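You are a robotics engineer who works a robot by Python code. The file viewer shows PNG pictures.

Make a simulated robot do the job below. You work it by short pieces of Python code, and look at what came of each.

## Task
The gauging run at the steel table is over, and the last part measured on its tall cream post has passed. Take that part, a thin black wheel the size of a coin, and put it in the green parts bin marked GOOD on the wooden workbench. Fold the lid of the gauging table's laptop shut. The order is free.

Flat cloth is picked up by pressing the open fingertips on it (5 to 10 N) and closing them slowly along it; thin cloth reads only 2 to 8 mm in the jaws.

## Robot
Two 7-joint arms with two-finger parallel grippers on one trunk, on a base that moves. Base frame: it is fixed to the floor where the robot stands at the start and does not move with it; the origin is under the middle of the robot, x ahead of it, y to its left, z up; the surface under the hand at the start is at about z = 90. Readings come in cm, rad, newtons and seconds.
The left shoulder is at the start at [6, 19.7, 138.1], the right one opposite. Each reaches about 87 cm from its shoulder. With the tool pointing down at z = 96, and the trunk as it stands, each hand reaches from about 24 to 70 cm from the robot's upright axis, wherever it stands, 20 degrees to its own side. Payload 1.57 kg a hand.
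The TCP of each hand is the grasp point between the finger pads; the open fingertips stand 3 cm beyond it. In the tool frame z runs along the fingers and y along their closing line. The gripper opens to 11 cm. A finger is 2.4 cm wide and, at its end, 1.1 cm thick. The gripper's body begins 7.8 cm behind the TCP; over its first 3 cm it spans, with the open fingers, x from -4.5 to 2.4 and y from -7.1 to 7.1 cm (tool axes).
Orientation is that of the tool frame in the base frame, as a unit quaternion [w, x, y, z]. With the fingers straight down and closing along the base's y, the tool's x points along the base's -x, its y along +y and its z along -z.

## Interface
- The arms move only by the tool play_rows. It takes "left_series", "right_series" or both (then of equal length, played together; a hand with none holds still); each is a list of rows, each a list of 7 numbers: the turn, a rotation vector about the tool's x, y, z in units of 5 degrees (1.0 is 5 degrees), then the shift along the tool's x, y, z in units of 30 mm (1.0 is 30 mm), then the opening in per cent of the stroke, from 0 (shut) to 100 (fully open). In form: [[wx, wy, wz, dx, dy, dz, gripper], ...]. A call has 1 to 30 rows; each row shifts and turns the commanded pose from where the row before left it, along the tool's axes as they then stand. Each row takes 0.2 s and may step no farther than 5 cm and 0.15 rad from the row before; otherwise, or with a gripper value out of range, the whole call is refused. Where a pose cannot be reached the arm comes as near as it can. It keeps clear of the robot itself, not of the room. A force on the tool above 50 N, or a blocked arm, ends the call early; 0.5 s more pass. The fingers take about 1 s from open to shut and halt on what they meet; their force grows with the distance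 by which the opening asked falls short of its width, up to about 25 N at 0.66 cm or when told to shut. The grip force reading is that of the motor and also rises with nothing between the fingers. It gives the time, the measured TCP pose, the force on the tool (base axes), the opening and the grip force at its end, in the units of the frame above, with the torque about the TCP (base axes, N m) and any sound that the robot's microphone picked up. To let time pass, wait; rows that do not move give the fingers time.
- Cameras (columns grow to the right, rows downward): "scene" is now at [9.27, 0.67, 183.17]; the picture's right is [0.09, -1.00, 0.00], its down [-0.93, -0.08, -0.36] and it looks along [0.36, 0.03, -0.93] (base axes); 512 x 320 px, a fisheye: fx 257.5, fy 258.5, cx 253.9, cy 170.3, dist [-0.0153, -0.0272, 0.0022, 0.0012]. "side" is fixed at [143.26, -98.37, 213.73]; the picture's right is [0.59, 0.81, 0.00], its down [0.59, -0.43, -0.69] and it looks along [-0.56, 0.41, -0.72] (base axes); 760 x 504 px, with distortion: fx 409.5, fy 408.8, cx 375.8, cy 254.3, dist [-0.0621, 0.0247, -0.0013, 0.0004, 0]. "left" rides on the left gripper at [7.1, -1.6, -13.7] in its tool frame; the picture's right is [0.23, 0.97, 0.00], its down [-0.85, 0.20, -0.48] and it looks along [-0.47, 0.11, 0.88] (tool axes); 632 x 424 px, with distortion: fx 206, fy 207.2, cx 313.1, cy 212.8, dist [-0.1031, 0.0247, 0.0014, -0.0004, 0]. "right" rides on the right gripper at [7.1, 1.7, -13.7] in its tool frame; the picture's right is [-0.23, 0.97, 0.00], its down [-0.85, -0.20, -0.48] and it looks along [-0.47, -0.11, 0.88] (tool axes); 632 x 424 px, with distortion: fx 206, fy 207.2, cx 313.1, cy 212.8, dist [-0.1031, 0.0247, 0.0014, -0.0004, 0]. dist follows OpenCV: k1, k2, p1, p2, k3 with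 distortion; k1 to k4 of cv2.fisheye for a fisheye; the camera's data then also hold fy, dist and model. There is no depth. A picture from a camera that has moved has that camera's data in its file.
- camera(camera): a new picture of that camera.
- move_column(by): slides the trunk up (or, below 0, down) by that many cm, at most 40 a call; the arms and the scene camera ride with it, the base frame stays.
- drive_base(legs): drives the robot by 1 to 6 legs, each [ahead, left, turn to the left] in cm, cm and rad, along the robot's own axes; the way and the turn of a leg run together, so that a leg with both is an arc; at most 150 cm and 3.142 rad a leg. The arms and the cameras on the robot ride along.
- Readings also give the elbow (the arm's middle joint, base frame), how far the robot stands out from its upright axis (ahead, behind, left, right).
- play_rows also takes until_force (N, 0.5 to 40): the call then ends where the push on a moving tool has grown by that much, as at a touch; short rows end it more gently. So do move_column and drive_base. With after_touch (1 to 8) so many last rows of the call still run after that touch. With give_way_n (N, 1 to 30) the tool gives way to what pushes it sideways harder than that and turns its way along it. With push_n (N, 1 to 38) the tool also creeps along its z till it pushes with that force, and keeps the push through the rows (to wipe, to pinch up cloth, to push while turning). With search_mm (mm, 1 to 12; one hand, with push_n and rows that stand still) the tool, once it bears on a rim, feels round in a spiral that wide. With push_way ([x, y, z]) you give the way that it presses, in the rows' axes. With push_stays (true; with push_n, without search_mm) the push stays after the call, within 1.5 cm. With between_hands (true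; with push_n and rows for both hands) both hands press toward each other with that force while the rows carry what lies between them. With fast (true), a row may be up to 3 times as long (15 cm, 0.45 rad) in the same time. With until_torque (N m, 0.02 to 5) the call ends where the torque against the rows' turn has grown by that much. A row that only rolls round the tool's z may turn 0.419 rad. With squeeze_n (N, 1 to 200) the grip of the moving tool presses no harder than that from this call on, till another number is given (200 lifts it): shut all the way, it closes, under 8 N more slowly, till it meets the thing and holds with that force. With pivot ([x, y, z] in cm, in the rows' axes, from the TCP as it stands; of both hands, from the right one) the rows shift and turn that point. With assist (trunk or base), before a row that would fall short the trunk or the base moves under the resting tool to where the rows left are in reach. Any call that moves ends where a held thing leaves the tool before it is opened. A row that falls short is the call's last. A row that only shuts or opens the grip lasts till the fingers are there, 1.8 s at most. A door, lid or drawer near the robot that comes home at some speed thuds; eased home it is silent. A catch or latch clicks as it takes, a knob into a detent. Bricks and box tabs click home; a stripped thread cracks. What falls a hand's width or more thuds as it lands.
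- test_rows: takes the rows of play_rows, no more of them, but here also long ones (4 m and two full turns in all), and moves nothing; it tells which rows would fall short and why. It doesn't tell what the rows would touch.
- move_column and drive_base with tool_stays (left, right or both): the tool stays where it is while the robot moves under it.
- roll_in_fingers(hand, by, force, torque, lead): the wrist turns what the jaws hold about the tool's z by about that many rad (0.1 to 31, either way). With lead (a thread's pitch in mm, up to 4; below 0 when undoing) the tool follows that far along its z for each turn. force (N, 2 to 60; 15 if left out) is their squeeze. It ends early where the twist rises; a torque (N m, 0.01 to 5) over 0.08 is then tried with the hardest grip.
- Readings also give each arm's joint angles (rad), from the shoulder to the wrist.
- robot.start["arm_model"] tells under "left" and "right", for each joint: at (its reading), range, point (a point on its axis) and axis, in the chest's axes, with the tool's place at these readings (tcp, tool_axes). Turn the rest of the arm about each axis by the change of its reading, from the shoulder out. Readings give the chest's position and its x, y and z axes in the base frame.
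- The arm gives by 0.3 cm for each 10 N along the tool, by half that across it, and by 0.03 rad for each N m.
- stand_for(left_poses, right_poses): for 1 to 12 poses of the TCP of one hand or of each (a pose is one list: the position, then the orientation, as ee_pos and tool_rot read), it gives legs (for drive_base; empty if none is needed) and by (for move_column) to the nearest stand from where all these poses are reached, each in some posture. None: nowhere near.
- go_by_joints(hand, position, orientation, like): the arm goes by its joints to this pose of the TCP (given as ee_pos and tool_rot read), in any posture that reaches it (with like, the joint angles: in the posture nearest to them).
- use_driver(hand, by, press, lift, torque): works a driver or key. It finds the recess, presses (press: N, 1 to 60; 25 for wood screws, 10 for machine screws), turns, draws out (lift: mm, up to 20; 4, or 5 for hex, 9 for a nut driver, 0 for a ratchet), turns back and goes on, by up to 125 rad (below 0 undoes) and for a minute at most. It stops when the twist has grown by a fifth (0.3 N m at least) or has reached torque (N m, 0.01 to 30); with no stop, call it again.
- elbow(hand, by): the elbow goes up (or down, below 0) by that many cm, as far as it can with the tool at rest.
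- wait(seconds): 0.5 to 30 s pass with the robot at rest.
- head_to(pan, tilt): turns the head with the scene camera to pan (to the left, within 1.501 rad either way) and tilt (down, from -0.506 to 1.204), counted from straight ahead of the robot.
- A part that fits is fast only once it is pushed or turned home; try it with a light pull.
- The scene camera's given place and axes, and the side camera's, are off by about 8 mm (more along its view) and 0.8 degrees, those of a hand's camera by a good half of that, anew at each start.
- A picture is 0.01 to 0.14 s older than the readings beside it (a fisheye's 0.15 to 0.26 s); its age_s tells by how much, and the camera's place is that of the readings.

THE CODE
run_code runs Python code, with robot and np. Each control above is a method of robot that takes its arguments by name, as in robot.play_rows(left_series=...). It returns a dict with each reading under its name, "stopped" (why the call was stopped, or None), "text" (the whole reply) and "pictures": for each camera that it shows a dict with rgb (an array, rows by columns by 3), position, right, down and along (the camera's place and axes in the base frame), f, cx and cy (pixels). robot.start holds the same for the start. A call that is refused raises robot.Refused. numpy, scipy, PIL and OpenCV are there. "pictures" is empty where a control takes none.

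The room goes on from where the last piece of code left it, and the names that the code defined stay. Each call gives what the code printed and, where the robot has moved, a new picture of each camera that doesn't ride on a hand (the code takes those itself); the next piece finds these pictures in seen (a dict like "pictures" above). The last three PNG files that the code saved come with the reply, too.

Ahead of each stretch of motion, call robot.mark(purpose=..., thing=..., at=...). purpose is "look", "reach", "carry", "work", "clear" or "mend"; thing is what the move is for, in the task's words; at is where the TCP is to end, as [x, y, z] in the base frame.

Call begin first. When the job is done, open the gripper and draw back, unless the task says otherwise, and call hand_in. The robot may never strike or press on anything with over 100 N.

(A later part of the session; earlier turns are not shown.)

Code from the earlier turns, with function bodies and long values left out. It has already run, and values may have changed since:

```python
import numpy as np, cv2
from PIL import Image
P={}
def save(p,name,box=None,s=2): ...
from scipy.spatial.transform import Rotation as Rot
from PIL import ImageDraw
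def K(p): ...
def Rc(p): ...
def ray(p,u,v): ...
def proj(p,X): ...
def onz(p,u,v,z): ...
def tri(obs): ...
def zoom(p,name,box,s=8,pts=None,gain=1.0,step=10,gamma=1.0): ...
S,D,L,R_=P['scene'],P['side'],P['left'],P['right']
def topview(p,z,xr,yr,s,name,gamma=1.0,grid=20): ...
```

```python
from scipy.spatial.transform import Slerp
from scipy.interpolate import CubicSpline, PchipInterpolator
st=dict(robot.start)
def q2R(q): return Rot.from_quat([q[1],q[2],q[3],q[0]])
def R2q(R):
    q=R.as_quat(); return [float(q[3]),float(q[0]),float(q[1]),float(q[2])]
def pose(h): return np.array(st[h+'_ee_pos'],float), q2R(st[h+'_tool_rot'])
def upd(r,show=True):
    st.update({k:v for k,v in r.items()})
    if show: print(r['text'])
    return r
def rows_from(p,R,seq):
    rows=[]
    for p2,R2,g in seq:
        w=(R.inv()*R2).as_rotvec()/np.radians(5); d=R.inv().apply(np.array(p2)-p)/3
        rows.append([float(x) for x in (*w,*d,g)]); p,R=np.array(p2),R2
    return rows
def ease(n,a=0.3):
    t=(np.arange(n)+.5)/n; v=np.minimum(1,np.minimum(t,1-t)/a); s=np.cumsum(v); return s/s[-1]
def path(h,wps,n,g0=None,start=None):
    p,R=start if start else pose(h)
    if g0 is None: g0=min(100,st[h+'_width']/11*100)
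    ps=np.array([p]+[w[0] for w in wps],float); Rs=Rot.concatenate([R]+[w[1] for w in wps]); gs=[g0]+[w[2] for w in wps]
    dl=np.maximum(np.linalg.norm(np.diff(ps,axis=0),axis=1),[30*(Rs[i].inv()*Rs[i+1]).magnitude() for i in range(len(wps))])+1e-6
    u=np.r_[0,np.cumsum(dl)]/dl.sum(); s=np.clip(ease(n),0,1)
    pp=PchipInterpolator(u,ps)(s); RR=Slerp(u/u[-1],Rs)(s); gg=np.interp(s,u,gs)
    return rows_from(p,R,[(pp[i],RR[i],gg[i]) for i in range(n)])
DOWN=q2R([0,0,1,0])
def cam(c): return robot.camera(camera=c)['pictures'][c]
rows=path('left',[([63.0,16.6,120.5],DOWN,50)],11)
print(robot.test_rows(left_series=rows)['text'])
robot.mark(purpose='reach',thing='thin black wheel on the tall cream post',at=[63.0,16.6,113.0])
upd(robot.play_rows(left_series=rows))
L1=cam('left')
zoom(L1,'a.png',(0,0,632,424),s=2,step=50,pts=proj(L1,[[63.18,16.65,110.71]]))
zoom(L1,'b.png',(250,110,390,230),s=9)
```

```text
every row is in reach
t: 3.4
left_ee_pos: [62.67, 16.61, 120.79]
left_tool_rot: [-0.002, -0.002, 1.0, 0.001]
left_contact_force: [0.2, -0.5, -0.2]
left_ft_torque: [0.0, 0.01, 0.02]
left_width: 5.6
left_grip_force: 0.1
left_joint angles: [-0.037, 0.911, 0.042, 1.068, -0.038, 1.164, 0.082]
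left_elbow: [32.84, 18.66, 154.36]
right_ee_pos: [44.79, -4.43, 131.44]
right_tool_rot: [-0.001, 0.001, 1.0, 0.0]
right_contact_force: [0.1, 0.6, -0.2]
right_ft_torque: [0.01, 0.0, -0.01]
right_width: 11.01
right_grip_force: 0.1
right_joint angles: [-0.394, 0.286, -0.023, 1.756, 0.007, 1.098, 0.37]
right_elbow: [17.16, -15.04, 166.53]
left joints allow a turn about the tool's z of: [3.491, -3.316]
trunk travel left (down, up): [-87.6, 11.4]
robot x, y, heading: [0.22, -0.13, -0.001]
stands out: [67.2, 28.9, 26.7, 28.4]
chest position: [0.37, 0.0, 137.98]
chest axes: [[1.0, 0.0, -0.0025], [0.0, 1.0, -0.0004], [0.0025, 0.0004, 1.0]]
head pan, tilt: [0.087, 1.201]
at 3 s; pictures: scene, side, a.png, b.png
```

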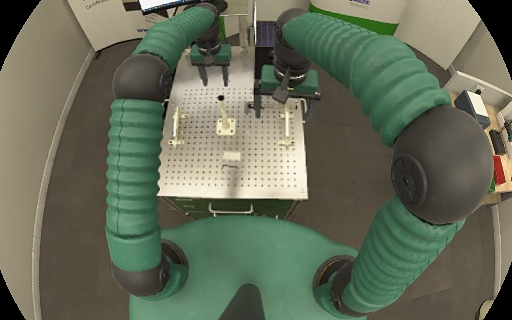

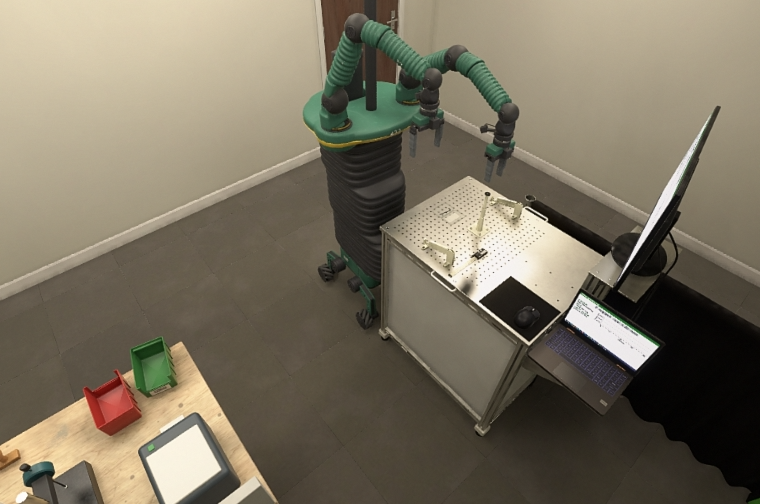

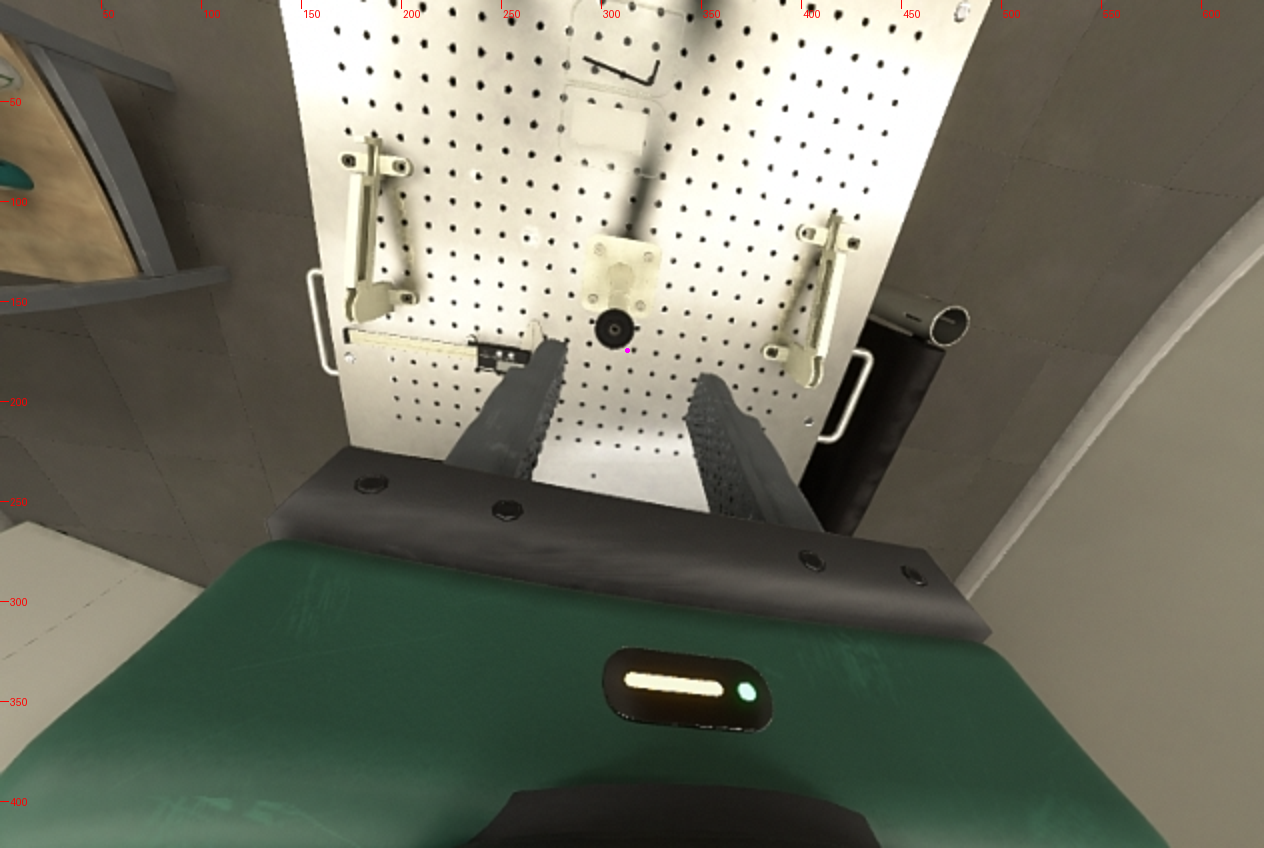

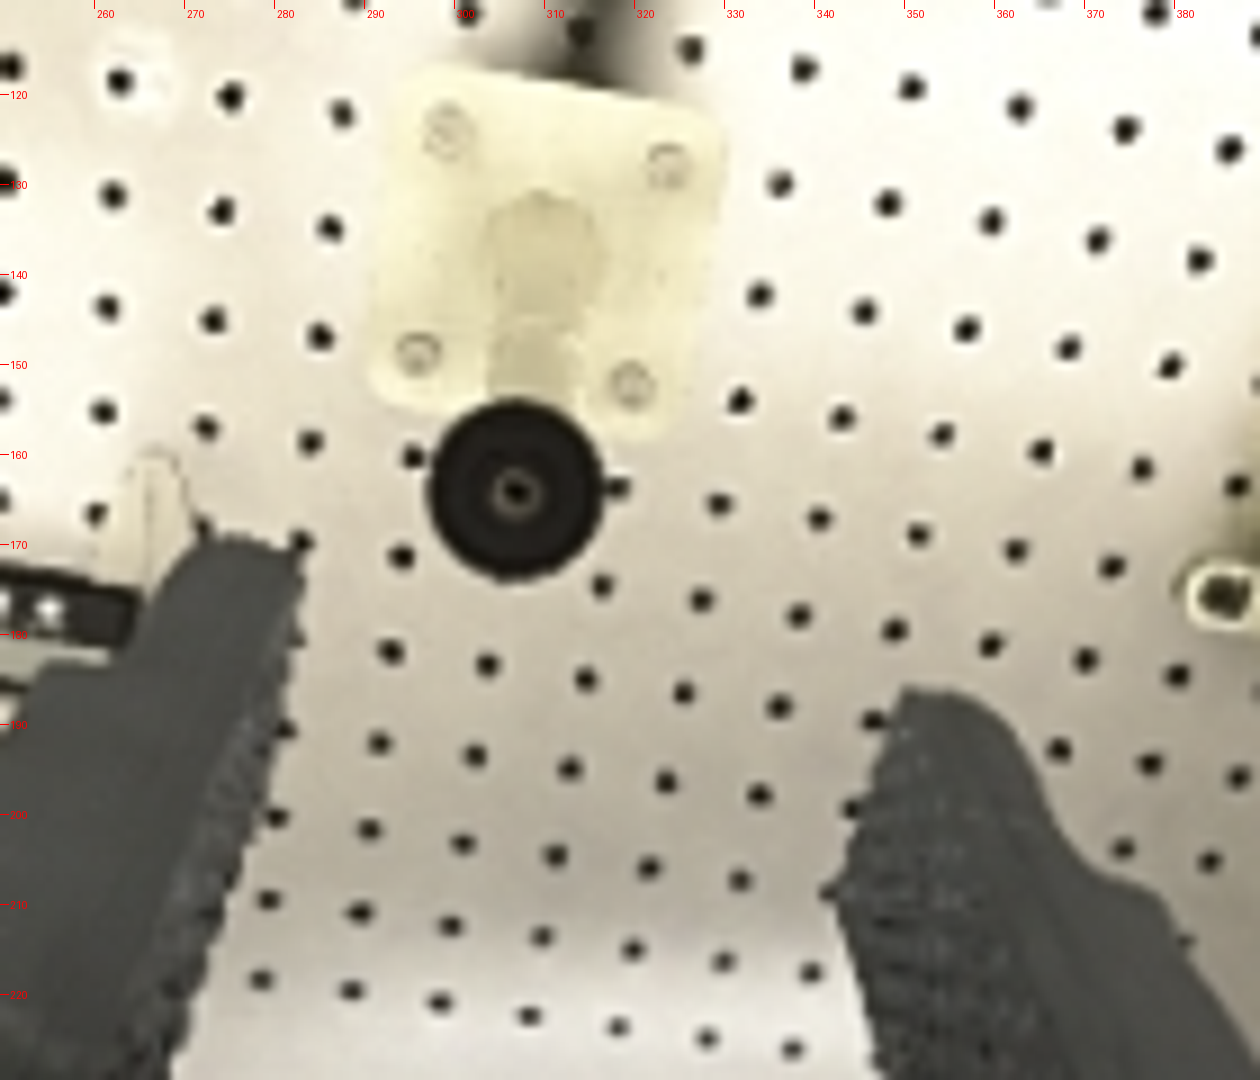

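```python
S1,D1=seen['scene'],seen['side']
print(tri([(L1,306.8,164),(D,487,193.5)]),tri([(L1,306.8,164),(S,220.6,97)]),tri([(L1,306.8,164),(S,220.6,97),(D,487,193.5)]))
print('base',tri([(L1,309.8,138.5),(D,478.7,228.5)]),onz(L1,309.8,138.5,91))
pl,Rl=pose('left'); w=st['left_width']
tips=[pl+Rl.apply([x,y*w/2,z]) for x in(-1.2,0,1.2) for y in(-1,1) for z in (3,0)]
zoom(L1,'a.png',(250,140,390,260),s=9,pts=proj(L1,tips),gamma=0.6)
zoom(L1,'b.png',(290,147,324,181),s=25,gamma=0.5)
zoom(D1,'c.png',(465,145,525,205),s=16,pts=proj(D1,tips),gamma=0.7)
```

```text
(array([ 62.55,  15.96, 110.25]), [0.47, 0.47]) (array([ 60.85,  15.88, 114.68]), [0.42, 0.42]) (array([ 62.76,  16.26, 110.79]), [0.94, 1.02, 0.4])
base (array([62.51, 16.08, 90.75]), [0.54, 0.54]) [62.06 15.72 91.  ]
at 3 s; pictures: a.png, b.png, c.png
```

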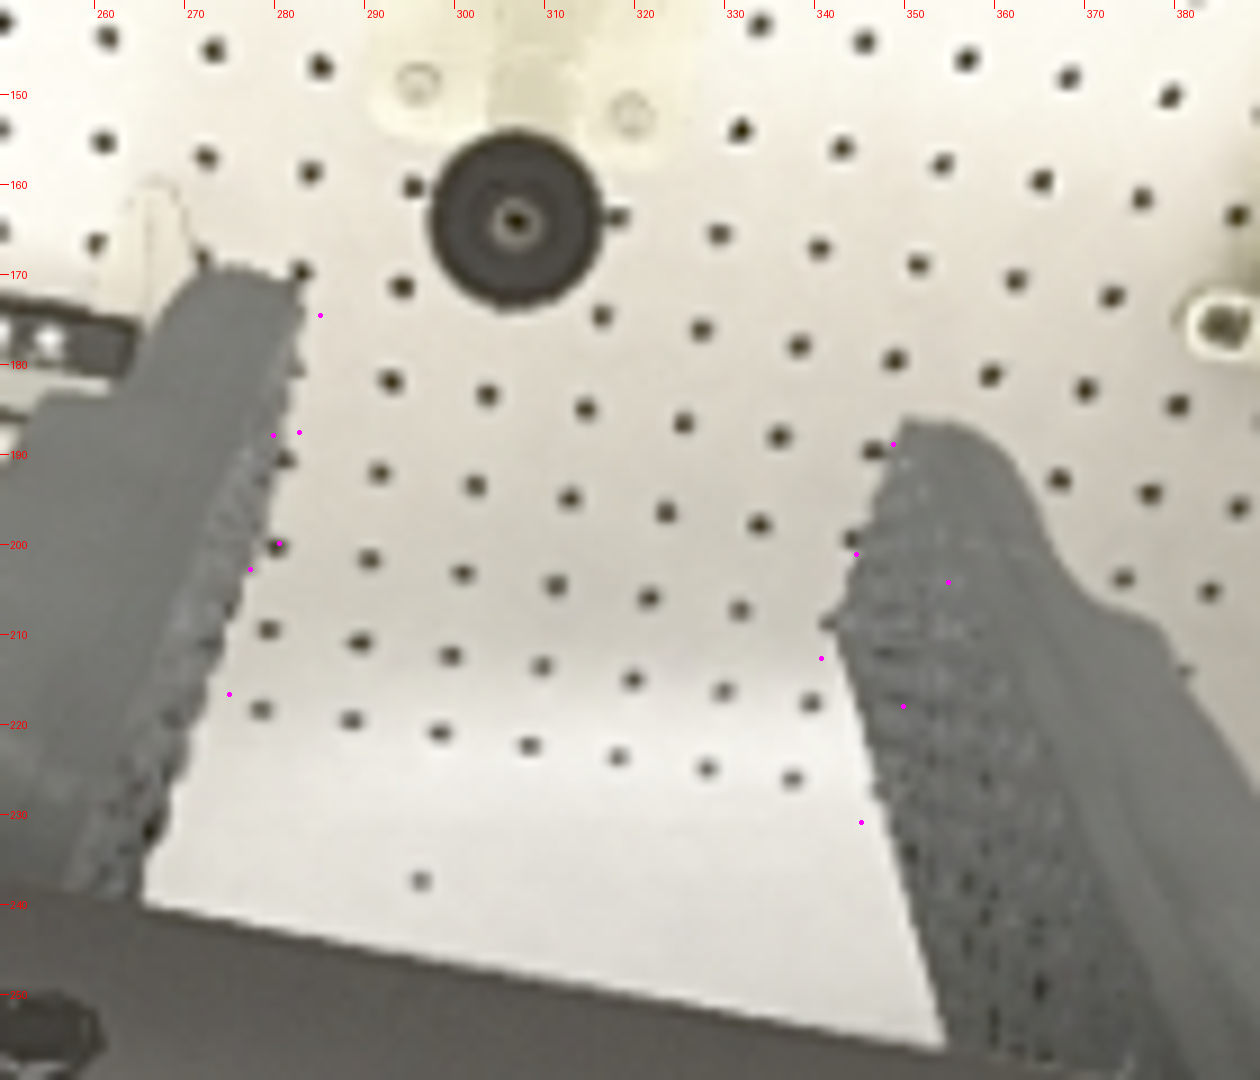

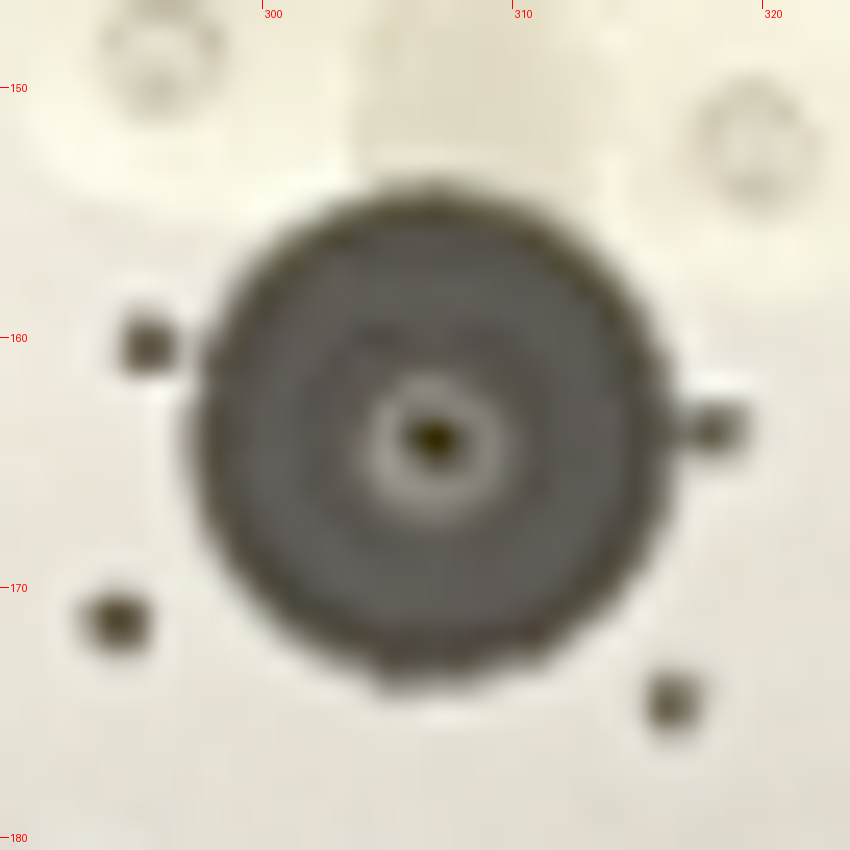

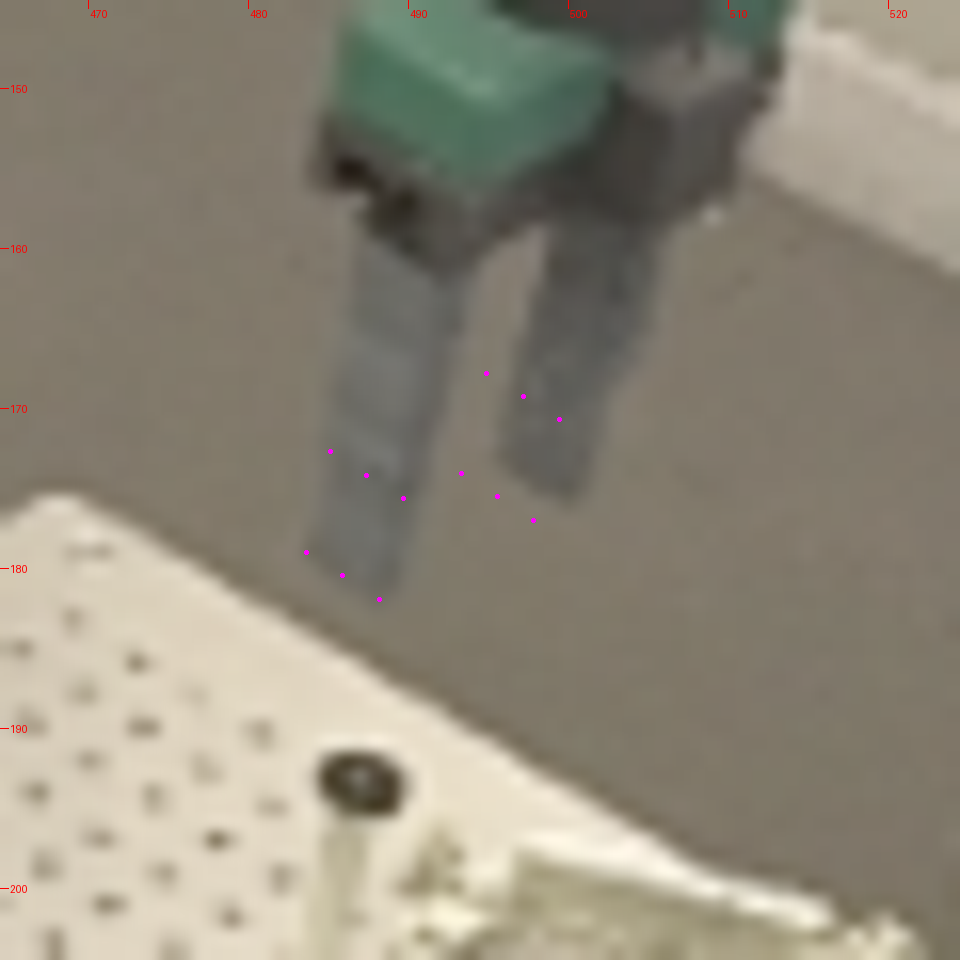

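```python
X,e=tri([(L1,307.0,166.3),(D,484.8,194.4)]);print(X,e)
print('diam',19.6/206*((X-L1['position'])@L1['along']))
print('base',tri([(L1,309.8,140),(D,476.6,229.3)]))
zoom(S1,'a.png',(185,50,245,110),s=16,pts=proj(S1,tips+[X]),gamma=0.7)
```

```text
[ 62.48  15.67 109.92] [0.1, 0.1]
diam 2.358575811196762
base (array([62.43, 15.78, 90.32]), [0.04, 0.04])
at 3 s; pictures: a.png
```

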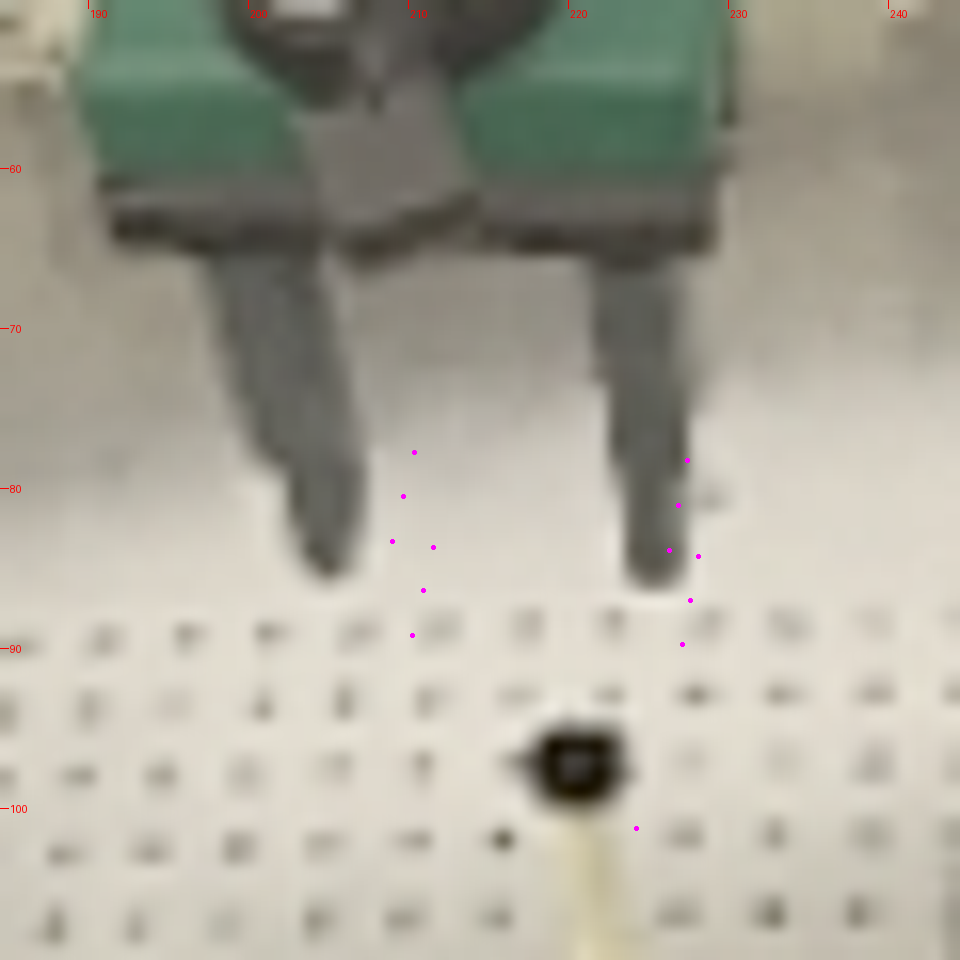

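```python
robot.mark(purpose='reach',thing='thin black wheel on the tall cream post',at=[62.5,15.7,112.0])
upd(robot.play_rows(left_series=path('left',[([62.5,15.75,115.5],DOWN,42),([62.5,15.7,112.0],DOWN,38)],7,g0=50)))
L2=cam('left');D2=cam('side')
pl,Rl=pose('left'); w=st['left_width']
tips=[pl+Rl.apply([x,y*w/2,z]) for x in(-1.2,0,1.2) for y in(-1,1) for z in (3,0)]
print(tri([(L1,307.0,166.3),(D,484.8,194.4)]),proj(L2,X))
zoom(L2,'a.png',(260,150,380,250),s=10,pts=proj(L2,tips+[X])+[0,-2.8],gamma=0.6)
zoom(D2,'b.png',(465,160,515,215),s=16,gamma=0.7)
```

```text
t: 5.2
left_ee_pos: [62.85, 15.7, 111.7]
left_tool_rot: [0.0, 0.001, 1.0, -0.003]
left_contact_force: [0.1, -1.1, 0.1]
left_ft_torque: [-0.02, -0.01, 0.02]
left_width: 4.2
left_grip_force: 0.0
left_joint angles: [-0.045, 1.054, 0.044, 1.098, -0.038, 0.986, 0.086]
left_elbow: [34.87, 17.94, 150.34]
right_ee_pos: [44.82, -4.43, 131.43]
right_tool_rot: [-0.001, 0.001, 1.0, 0.0]
right_contact_force: [0.7, 0.0, 1.0]
right_ft_torque: [0.04, 0.01, 0.0]
right_width: 11.01
right_grip_force: 0.1
right_joint angles: [-0.394, 0.286, -0.023, 1.758, 0.007, 1.098, 0.37]
right_elbow: [17.48, -15.16, 167.01]
left joints allow a turn about the tool's z of: [3.491, -3.316]
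trunk travel left (down, up): [-87.6, 11.4]
robot x, y, heading: [0.22, -0.13, -0.001]
stands out: [67.4, 28.9, 26.8, 28.4]
chest position: [0.41, 0.0, 137.98]
chest axes: [[1.0, 0.0, -0.0028], [0.0, 1.0, -0.0003], [0.0028, 0.0003, 1.0]]
head pan, tilt: [0.087, 1.201]
(array([ 62.48,  15.67, 109.92]), [0.1, 0.1]) [[313.39 195.54]]
at 5 s; pictures: scene, side, a.png, b.png
```

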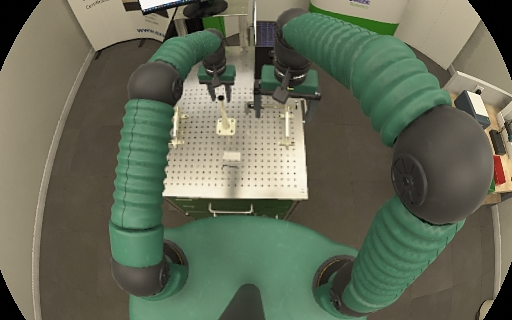

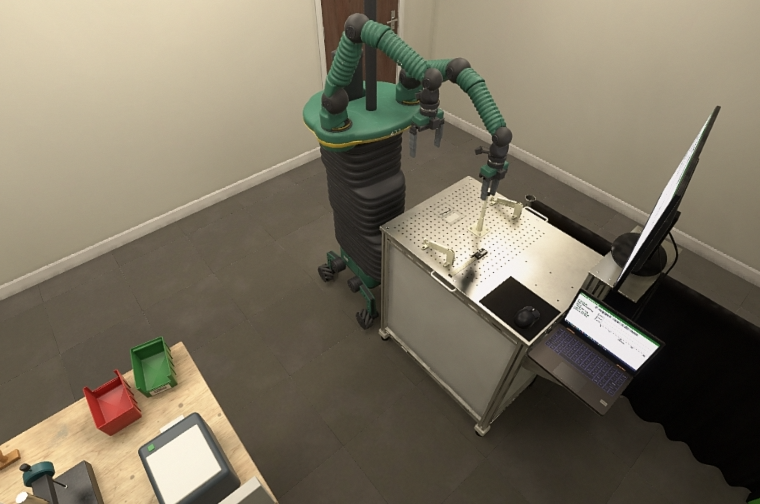

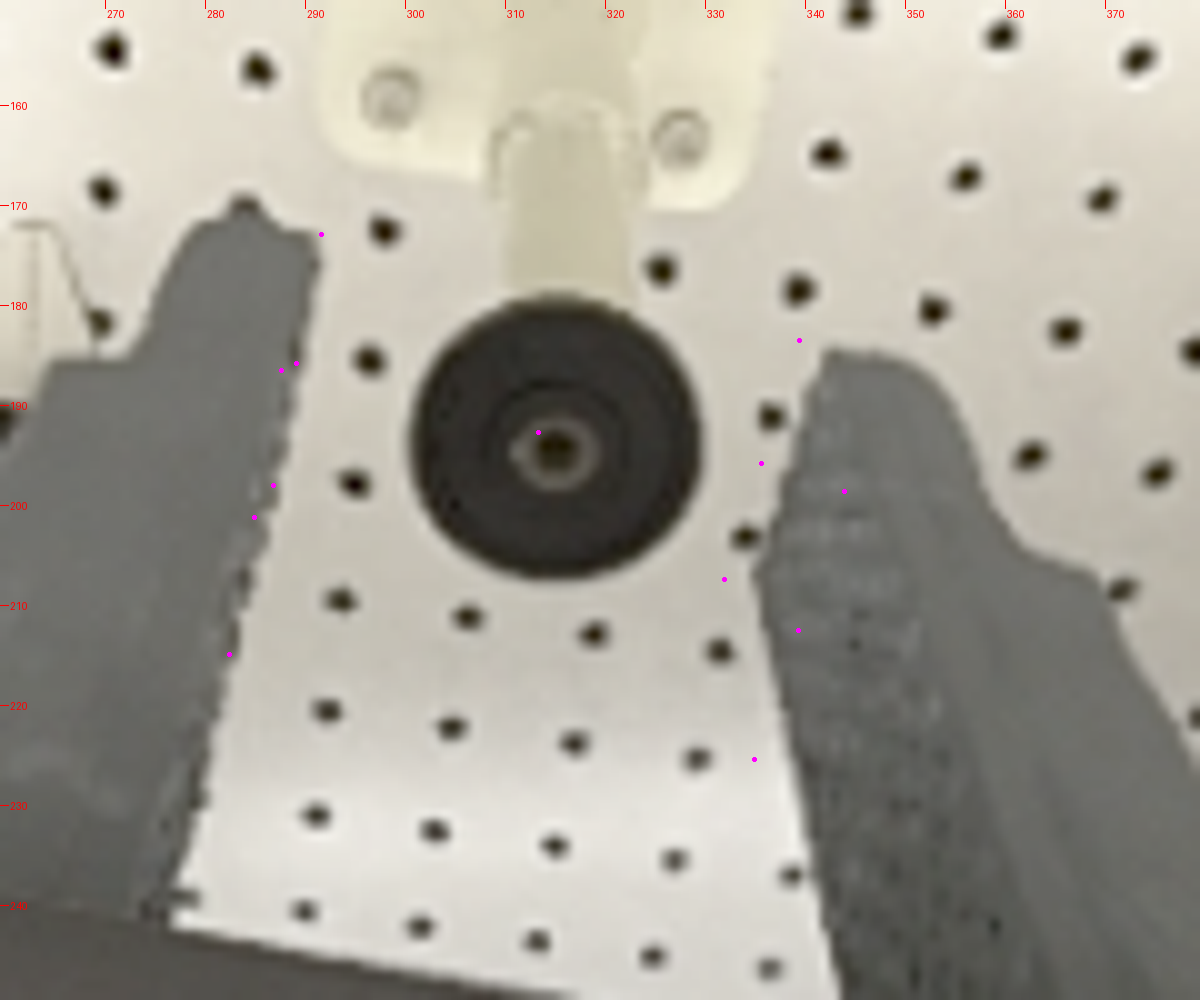

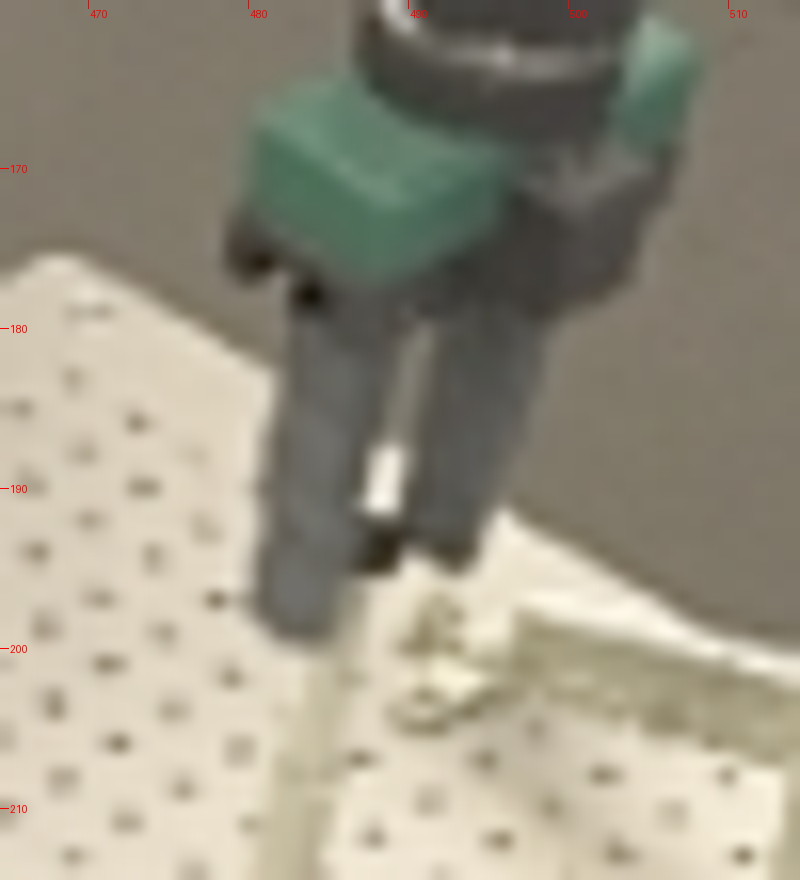

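```python
r=robot.play_rows(left_series=[[0,0,0,0,0,0,0]],squeeze_n=12); upd(r,False)
print(r['stopped'],r['left_width'],r['left_grip_force'],r['left_contact_force'],r['left_ee_pos'])
if 1.8<r['left_width']<2.7:
    robot.mark(purpose='carry',thing='thin black wheel',at=[62.8,15.7,115.2])
    upd(robot.play_rows(left_series=[[0,0,0,0,0,-0.5/3,0]]*7,until_force=8))
L3=cam('left');D3=cam('side')
zoom(L3,'a.png',(260,130,380,250),s=8,gamma=0.6)
zoom(D3,'b.png',(465,160,515,215),s=16,gamma=0.7)
```

```text
None 2.33 12.4 [-0.3, 0.8, 1.9] [62.82, 15.65, 111.73]
t: 8.7
left_ee_pos: [62.82, 15.63, 115.22]
left_tool_rot: [0.001, 0.001, 1.0, 0.0]
left_contact_force: [0.6, 0.6, -0.1]
left_ft_torque: [-0.01, 0.03, -0.03]
left_width: 2.33
left_grip_force: 12.1
left_joint angles: [-0.052, 0.988, 0.04, 1.105, -0.04, 1.044, 0.093]
left_elbow: [33.8, 17.87, 152.46]
right_ee_pos: [44.82, -4.41, 131.41]
right_tool_rot: [-0.001, 0.001, 1.0, 0.0]
right_contact_force: [0.7, -0.9, 0.4]
right_ft_torque: [0.02, -0.01, -0.01]
right_width: 11.01
right_grip_force: 0.0
right_joint angles: [-0.396, 0.288, -0.023, 1.756, 0.007, 1.098, 0.372]
right_elbow: [17.08, -15.41, 166.6]
left joints allow a turn about the tool's z of: [3.491, -3.316]
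trunk travel left (down, up): [-87.6, 11.4]
robot x, y, heading: [0.22, -0.13, -0.001]
stands out: [67.2, 28.9, 26.8, 28.4]
chest position: [0.39, 0.0, 137.98]
chest axes: [[1.0, 0.0, -0.0027], [0.0, 1.0, -0.0003], [0.0027, 0.0003, 1.0]]
head pan, tilt: [0.087, 1.201]
at 9 s; pictures: scene, side, a.png, b.png
```

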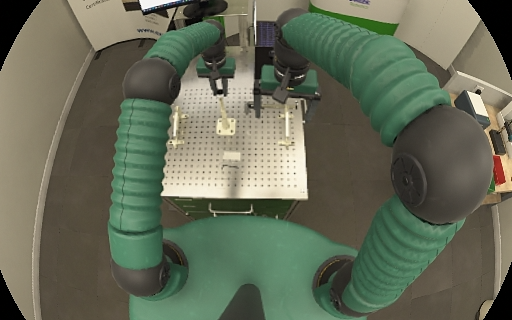

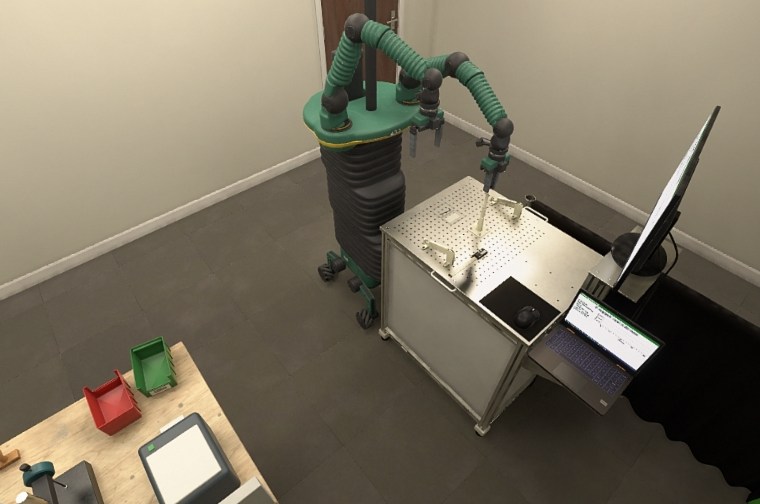

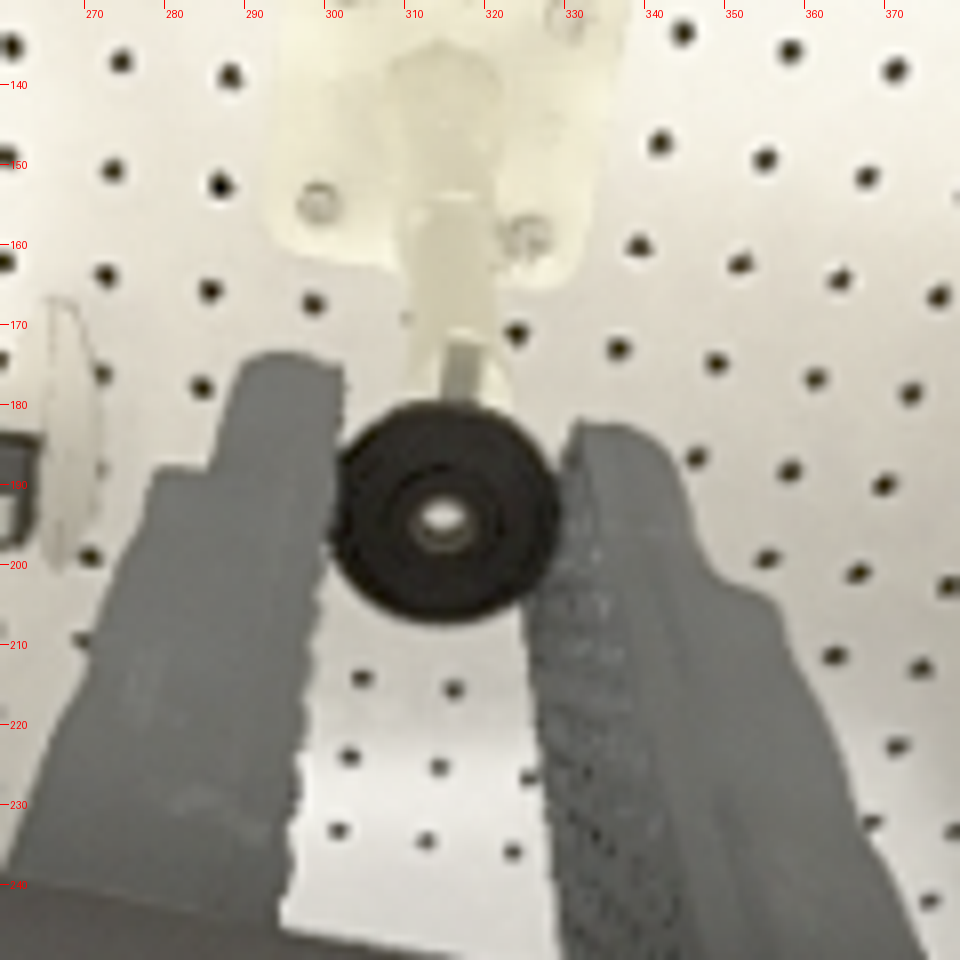

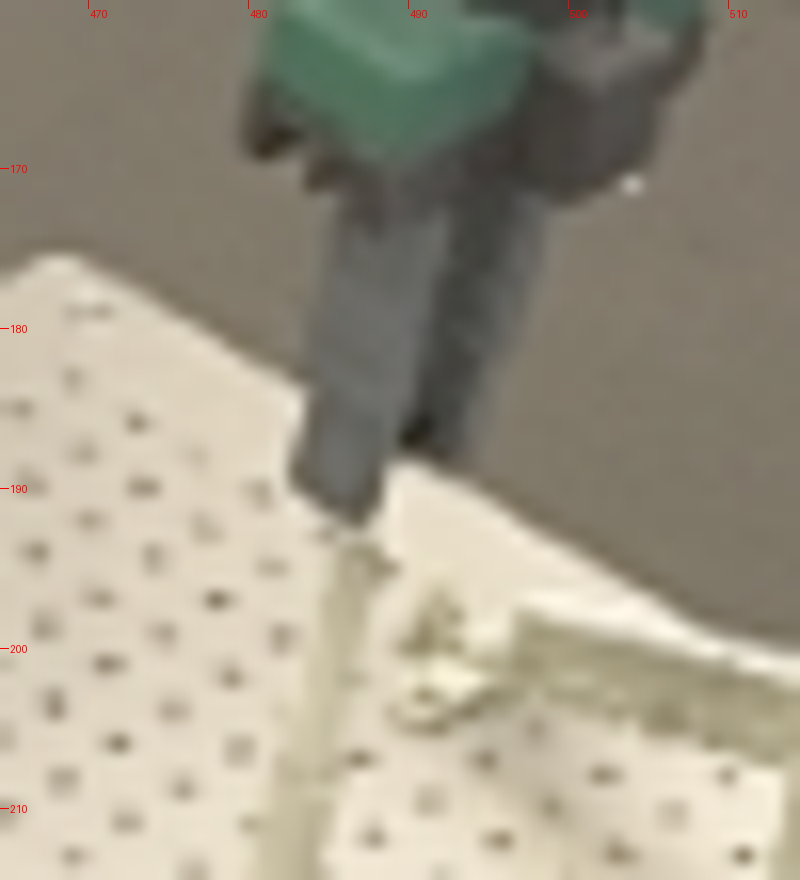

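```python
print('bin bottom corner',tri([(D,176.5,383.5),(R_,27,250)]))
print('backboard top',tri([(D,256,477),(R_,100,365)]))
print('printer top',tri([(D,196,424),(R_,43,327)]))
for z in (88.5,):
    print([onz(D,u,v,z) for u,v in [(147,397),(176.5,383.5),(140.5,359.5),(163.5,350.5)]])
for z in (95,96,97):
    print([onz(D,u,v,z) for u,v in [(135.5,388),(170,374),(129.5,349),(161.5,336)]])
topview(S,0,(-60,320),(-220,140),2.5,'a.png')
def leg_to(a,b):
    th=b[2]-a[2]; c,s=np.cos(a[2]),np.sin(a[2]); d=np.array([[c,s],[-s,c]])@(np.array(b[:2])-a[:2])
    V=np.eye(2) if abs(th)<1e-6 else np.array([[np.sin(th),-(1-np.cos(th))],[1-np.cos(th),np.sin(th)]])/th
    v=np.linalg.solve(V,d); return [float(v[0]),float(v[1]),float(th)]
def sim(a,legs,n=12):
    out=[np.array(a,float)]
    for l in legs:
        a=out[-1]
        for t in np.linspace(0,1,n+1)[1:]:
            th=l[2]*t; V=np.eye(2) if abs(th)<1e-6 else np.array([[np.sin(th),-(1-np.cos(th))],[1-np.cos(th),np.sin(th)]])/th
            c,s=np.cos(a[2]),np.sin(a[2]); out.append(np.r_[a[:2]+np.array([[c,-s],[s,c]])@V@np.array(l[:2])*t,a[2]+th])
    return out
def plot(trs,hands,name):
    s=4; im=Image.new('RGB',(260*s,260*s),'white'); d=ImageDraw.Draw(im)
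    f=lambda p:((80-p[1])*s,(200-p[0])*s)
    for poly in ([(30,41),(35,-18.5),(114.5,-12.5),(110,47)],[(41.5,-109.3),(108,-104),(114,-180),(47,-185)],[(115,-13),(145,-11),(143,10),(114,8)],[(28,22),(29,2),(33,2),(32,22)],[(69,-19),(82,-18),(82,-15),(69,-16)]):
        d.polygon([f(p) for p in poly],outline='black',fill=(200,200,200))
    for a in trs:
        c,s_=np.cos(a[2]),np.sin(a[2]); M=np.array([[c,-s_],[s_,c]])
        d.polygon([f(a[:2]+M@p) for p in np.array([(26,25),(26,-25),(5,-28.4),(-29,-25),(-29,25),(5,28.4)])],outline='blue')
        for h,col in zip(hands,('red','green')):
            u,v=f(a[:2]+M@np.array(h)); d.ellipse([u-4,v-4,u+4,v+4],fill=col)
    im.save(name)
a0=np.array(st['robot x, y, heading']); w1=np.array([-4,-42,-0.3]); w2=np.array([5.7,-72.5,-1.05])
legs=[leg_to(a0,w1),leg_to(w1,w2)];print(legs)
plot(sim(a0,legs),[(62.6,15.8),(44.6,-4.3)],'b.png')
```

```text
bin bottom corner (array([  57.49, -115.89,   91.4 ]), [0.49, 0.49])
backboard top (array([ 104.7 , -105.62,  109.25]), [0.35, 0.35])
printer top (array([  82.13, -113.3 ,  105.76]), [0.41, 0.41])
[array([  55.11, -125.52,   88.5 ]), array([  56.02, -116.07,   88.5 ]), array([  39.89, -123.58,   88.5 ]), array([  40.99, -115.88,   88.5 ])]
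[array([  54.59, -126.27,   95.  ]), array([  56.11, -115.83,   95.  ]), array([  39.04, -124.29,   95.  ]), array([  40.21, -113.84,   95.  ])]
[array([  55.34, -126.04,   96.  ]), array([  56.84, -115.68,   96.  ]), array([  39.91, -124.07,   96.  ]), array([  41.08, -113.71,   96.  ])]
[array([  56.08, -125.8 ,   97.  ]), array([  57.58, -115.53,   97.  ]), array([  40.79, -123.86,   97.  ]), array([  41.94, -113.58,   97.  ])]
[[2.1132387434363418, -42.186397085743664, -0.299], [27.266813101539206, -18.173002983842697, -0.75]]
at 9 s; pictures: a.png, b.png
```

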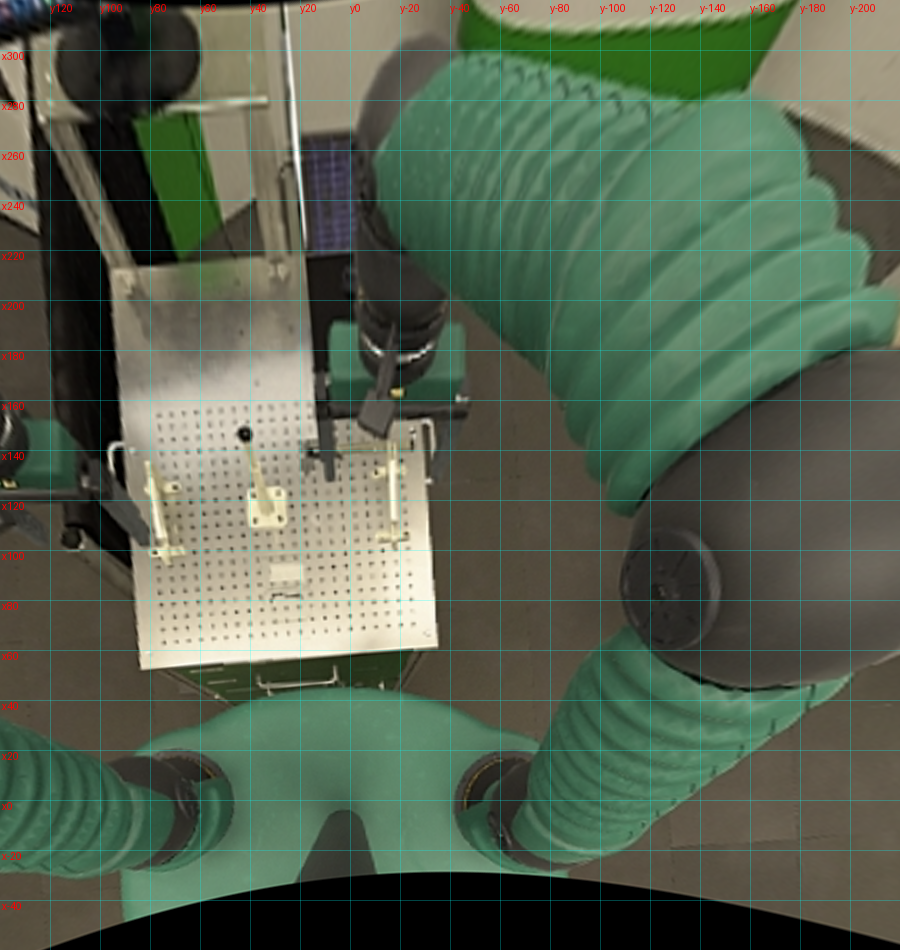

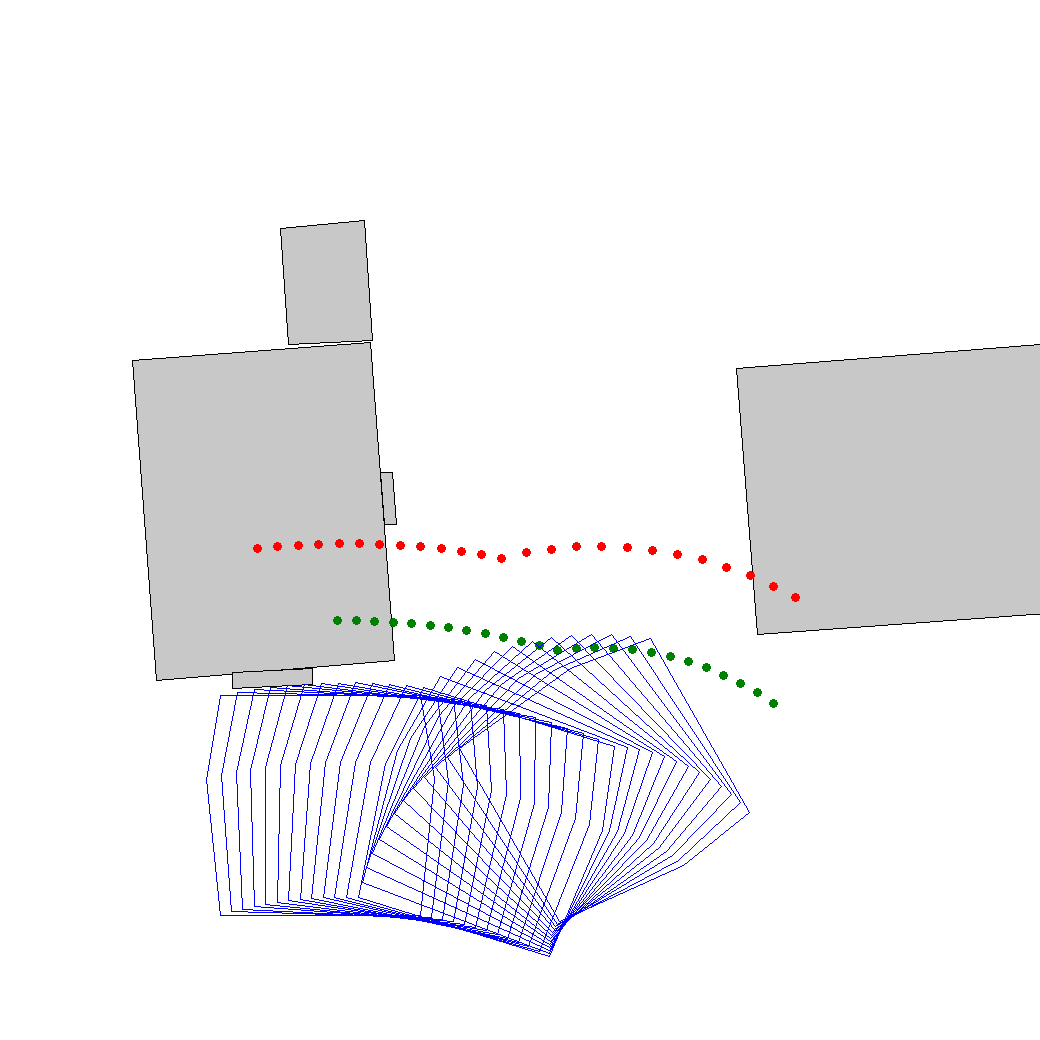

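```python
w1=np.array([-9,-40,-0.25]); w2=np.array([6,-76,-1.05])
legs=[leg_to(a0,w1),leg_to(w1,w2)];print(legs)
robot.mark(purpose='carry',thing='thin black wheel to the green parts bin marked GOOD',at=[50,-119.5,95])
upd(robot.drive_base(legs=legs))
L4=cam('left');D4=cam('side');S4=cam('scene');R4=cam('right')
zoom(L4,'a.png',(0,0,632,424),s=2,step=50)
zoom(S4,'b.png',(0,0,512,320),s=3,step=50)
zoom(R4,'c.png',(0,0,632,424),s=2,step=50)
```

```text
[[-4.167684490133971, -40.815866586133396, -0.249], [34.644457048200046, -20.113300822595015, -0.8]]
t: 13.9
left_ee_pos: [51.48, -119.97, 115.27]
left_tool_rot: [0.001, 0.498, 0.867, -0.004]
left_contact_force: [-0.6, 0.3, 0.3]
left_ft_torque: [-0.02, -0.03, -0.01]
left_width: 2.33
left_grip_force: 12.3
left_joint angles: [-0.049, 0.984, 0.044, 1.112, -0.037, 1.038, 0.089]
left_elbow: [39.13, -93.8, 152.31]
right_ee_pos: [25.14, -114.61, 131.39]
right_tool_rot: [-0.001, 0.497, 0.868, 0.001]
right_contact_force: [0.2, -0.6, -0.1]
right_ft_torque: [0.0, -0.01, -0.01]
right_width: 11.01
right_grip_force: 0.2
right_joint angles: [-0.394, 0.288, -0.023, 1.756, 0.007, 1.098, 0.37]
right_elbow: [2.24, -96.54, 166.5]
trunk travel left (down, up): [-87.6, 11.4]
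robot x, y, heading: [6.44, -73.64, -1.038]
stands out: [67.2, 33.2, 30.0, 29.2]
chest position: [6.49, -74.1, 137.86]
chest axes: [[0.506, -0.8625, -0.0029], [0.8625, 0.506, 0.0001], [0.0013, -0.0026, 1.0]]
head pan, tilt: [0.087, 1.201]
at 14 s; pictures: scene, side, a.png, b.png, c.png
```

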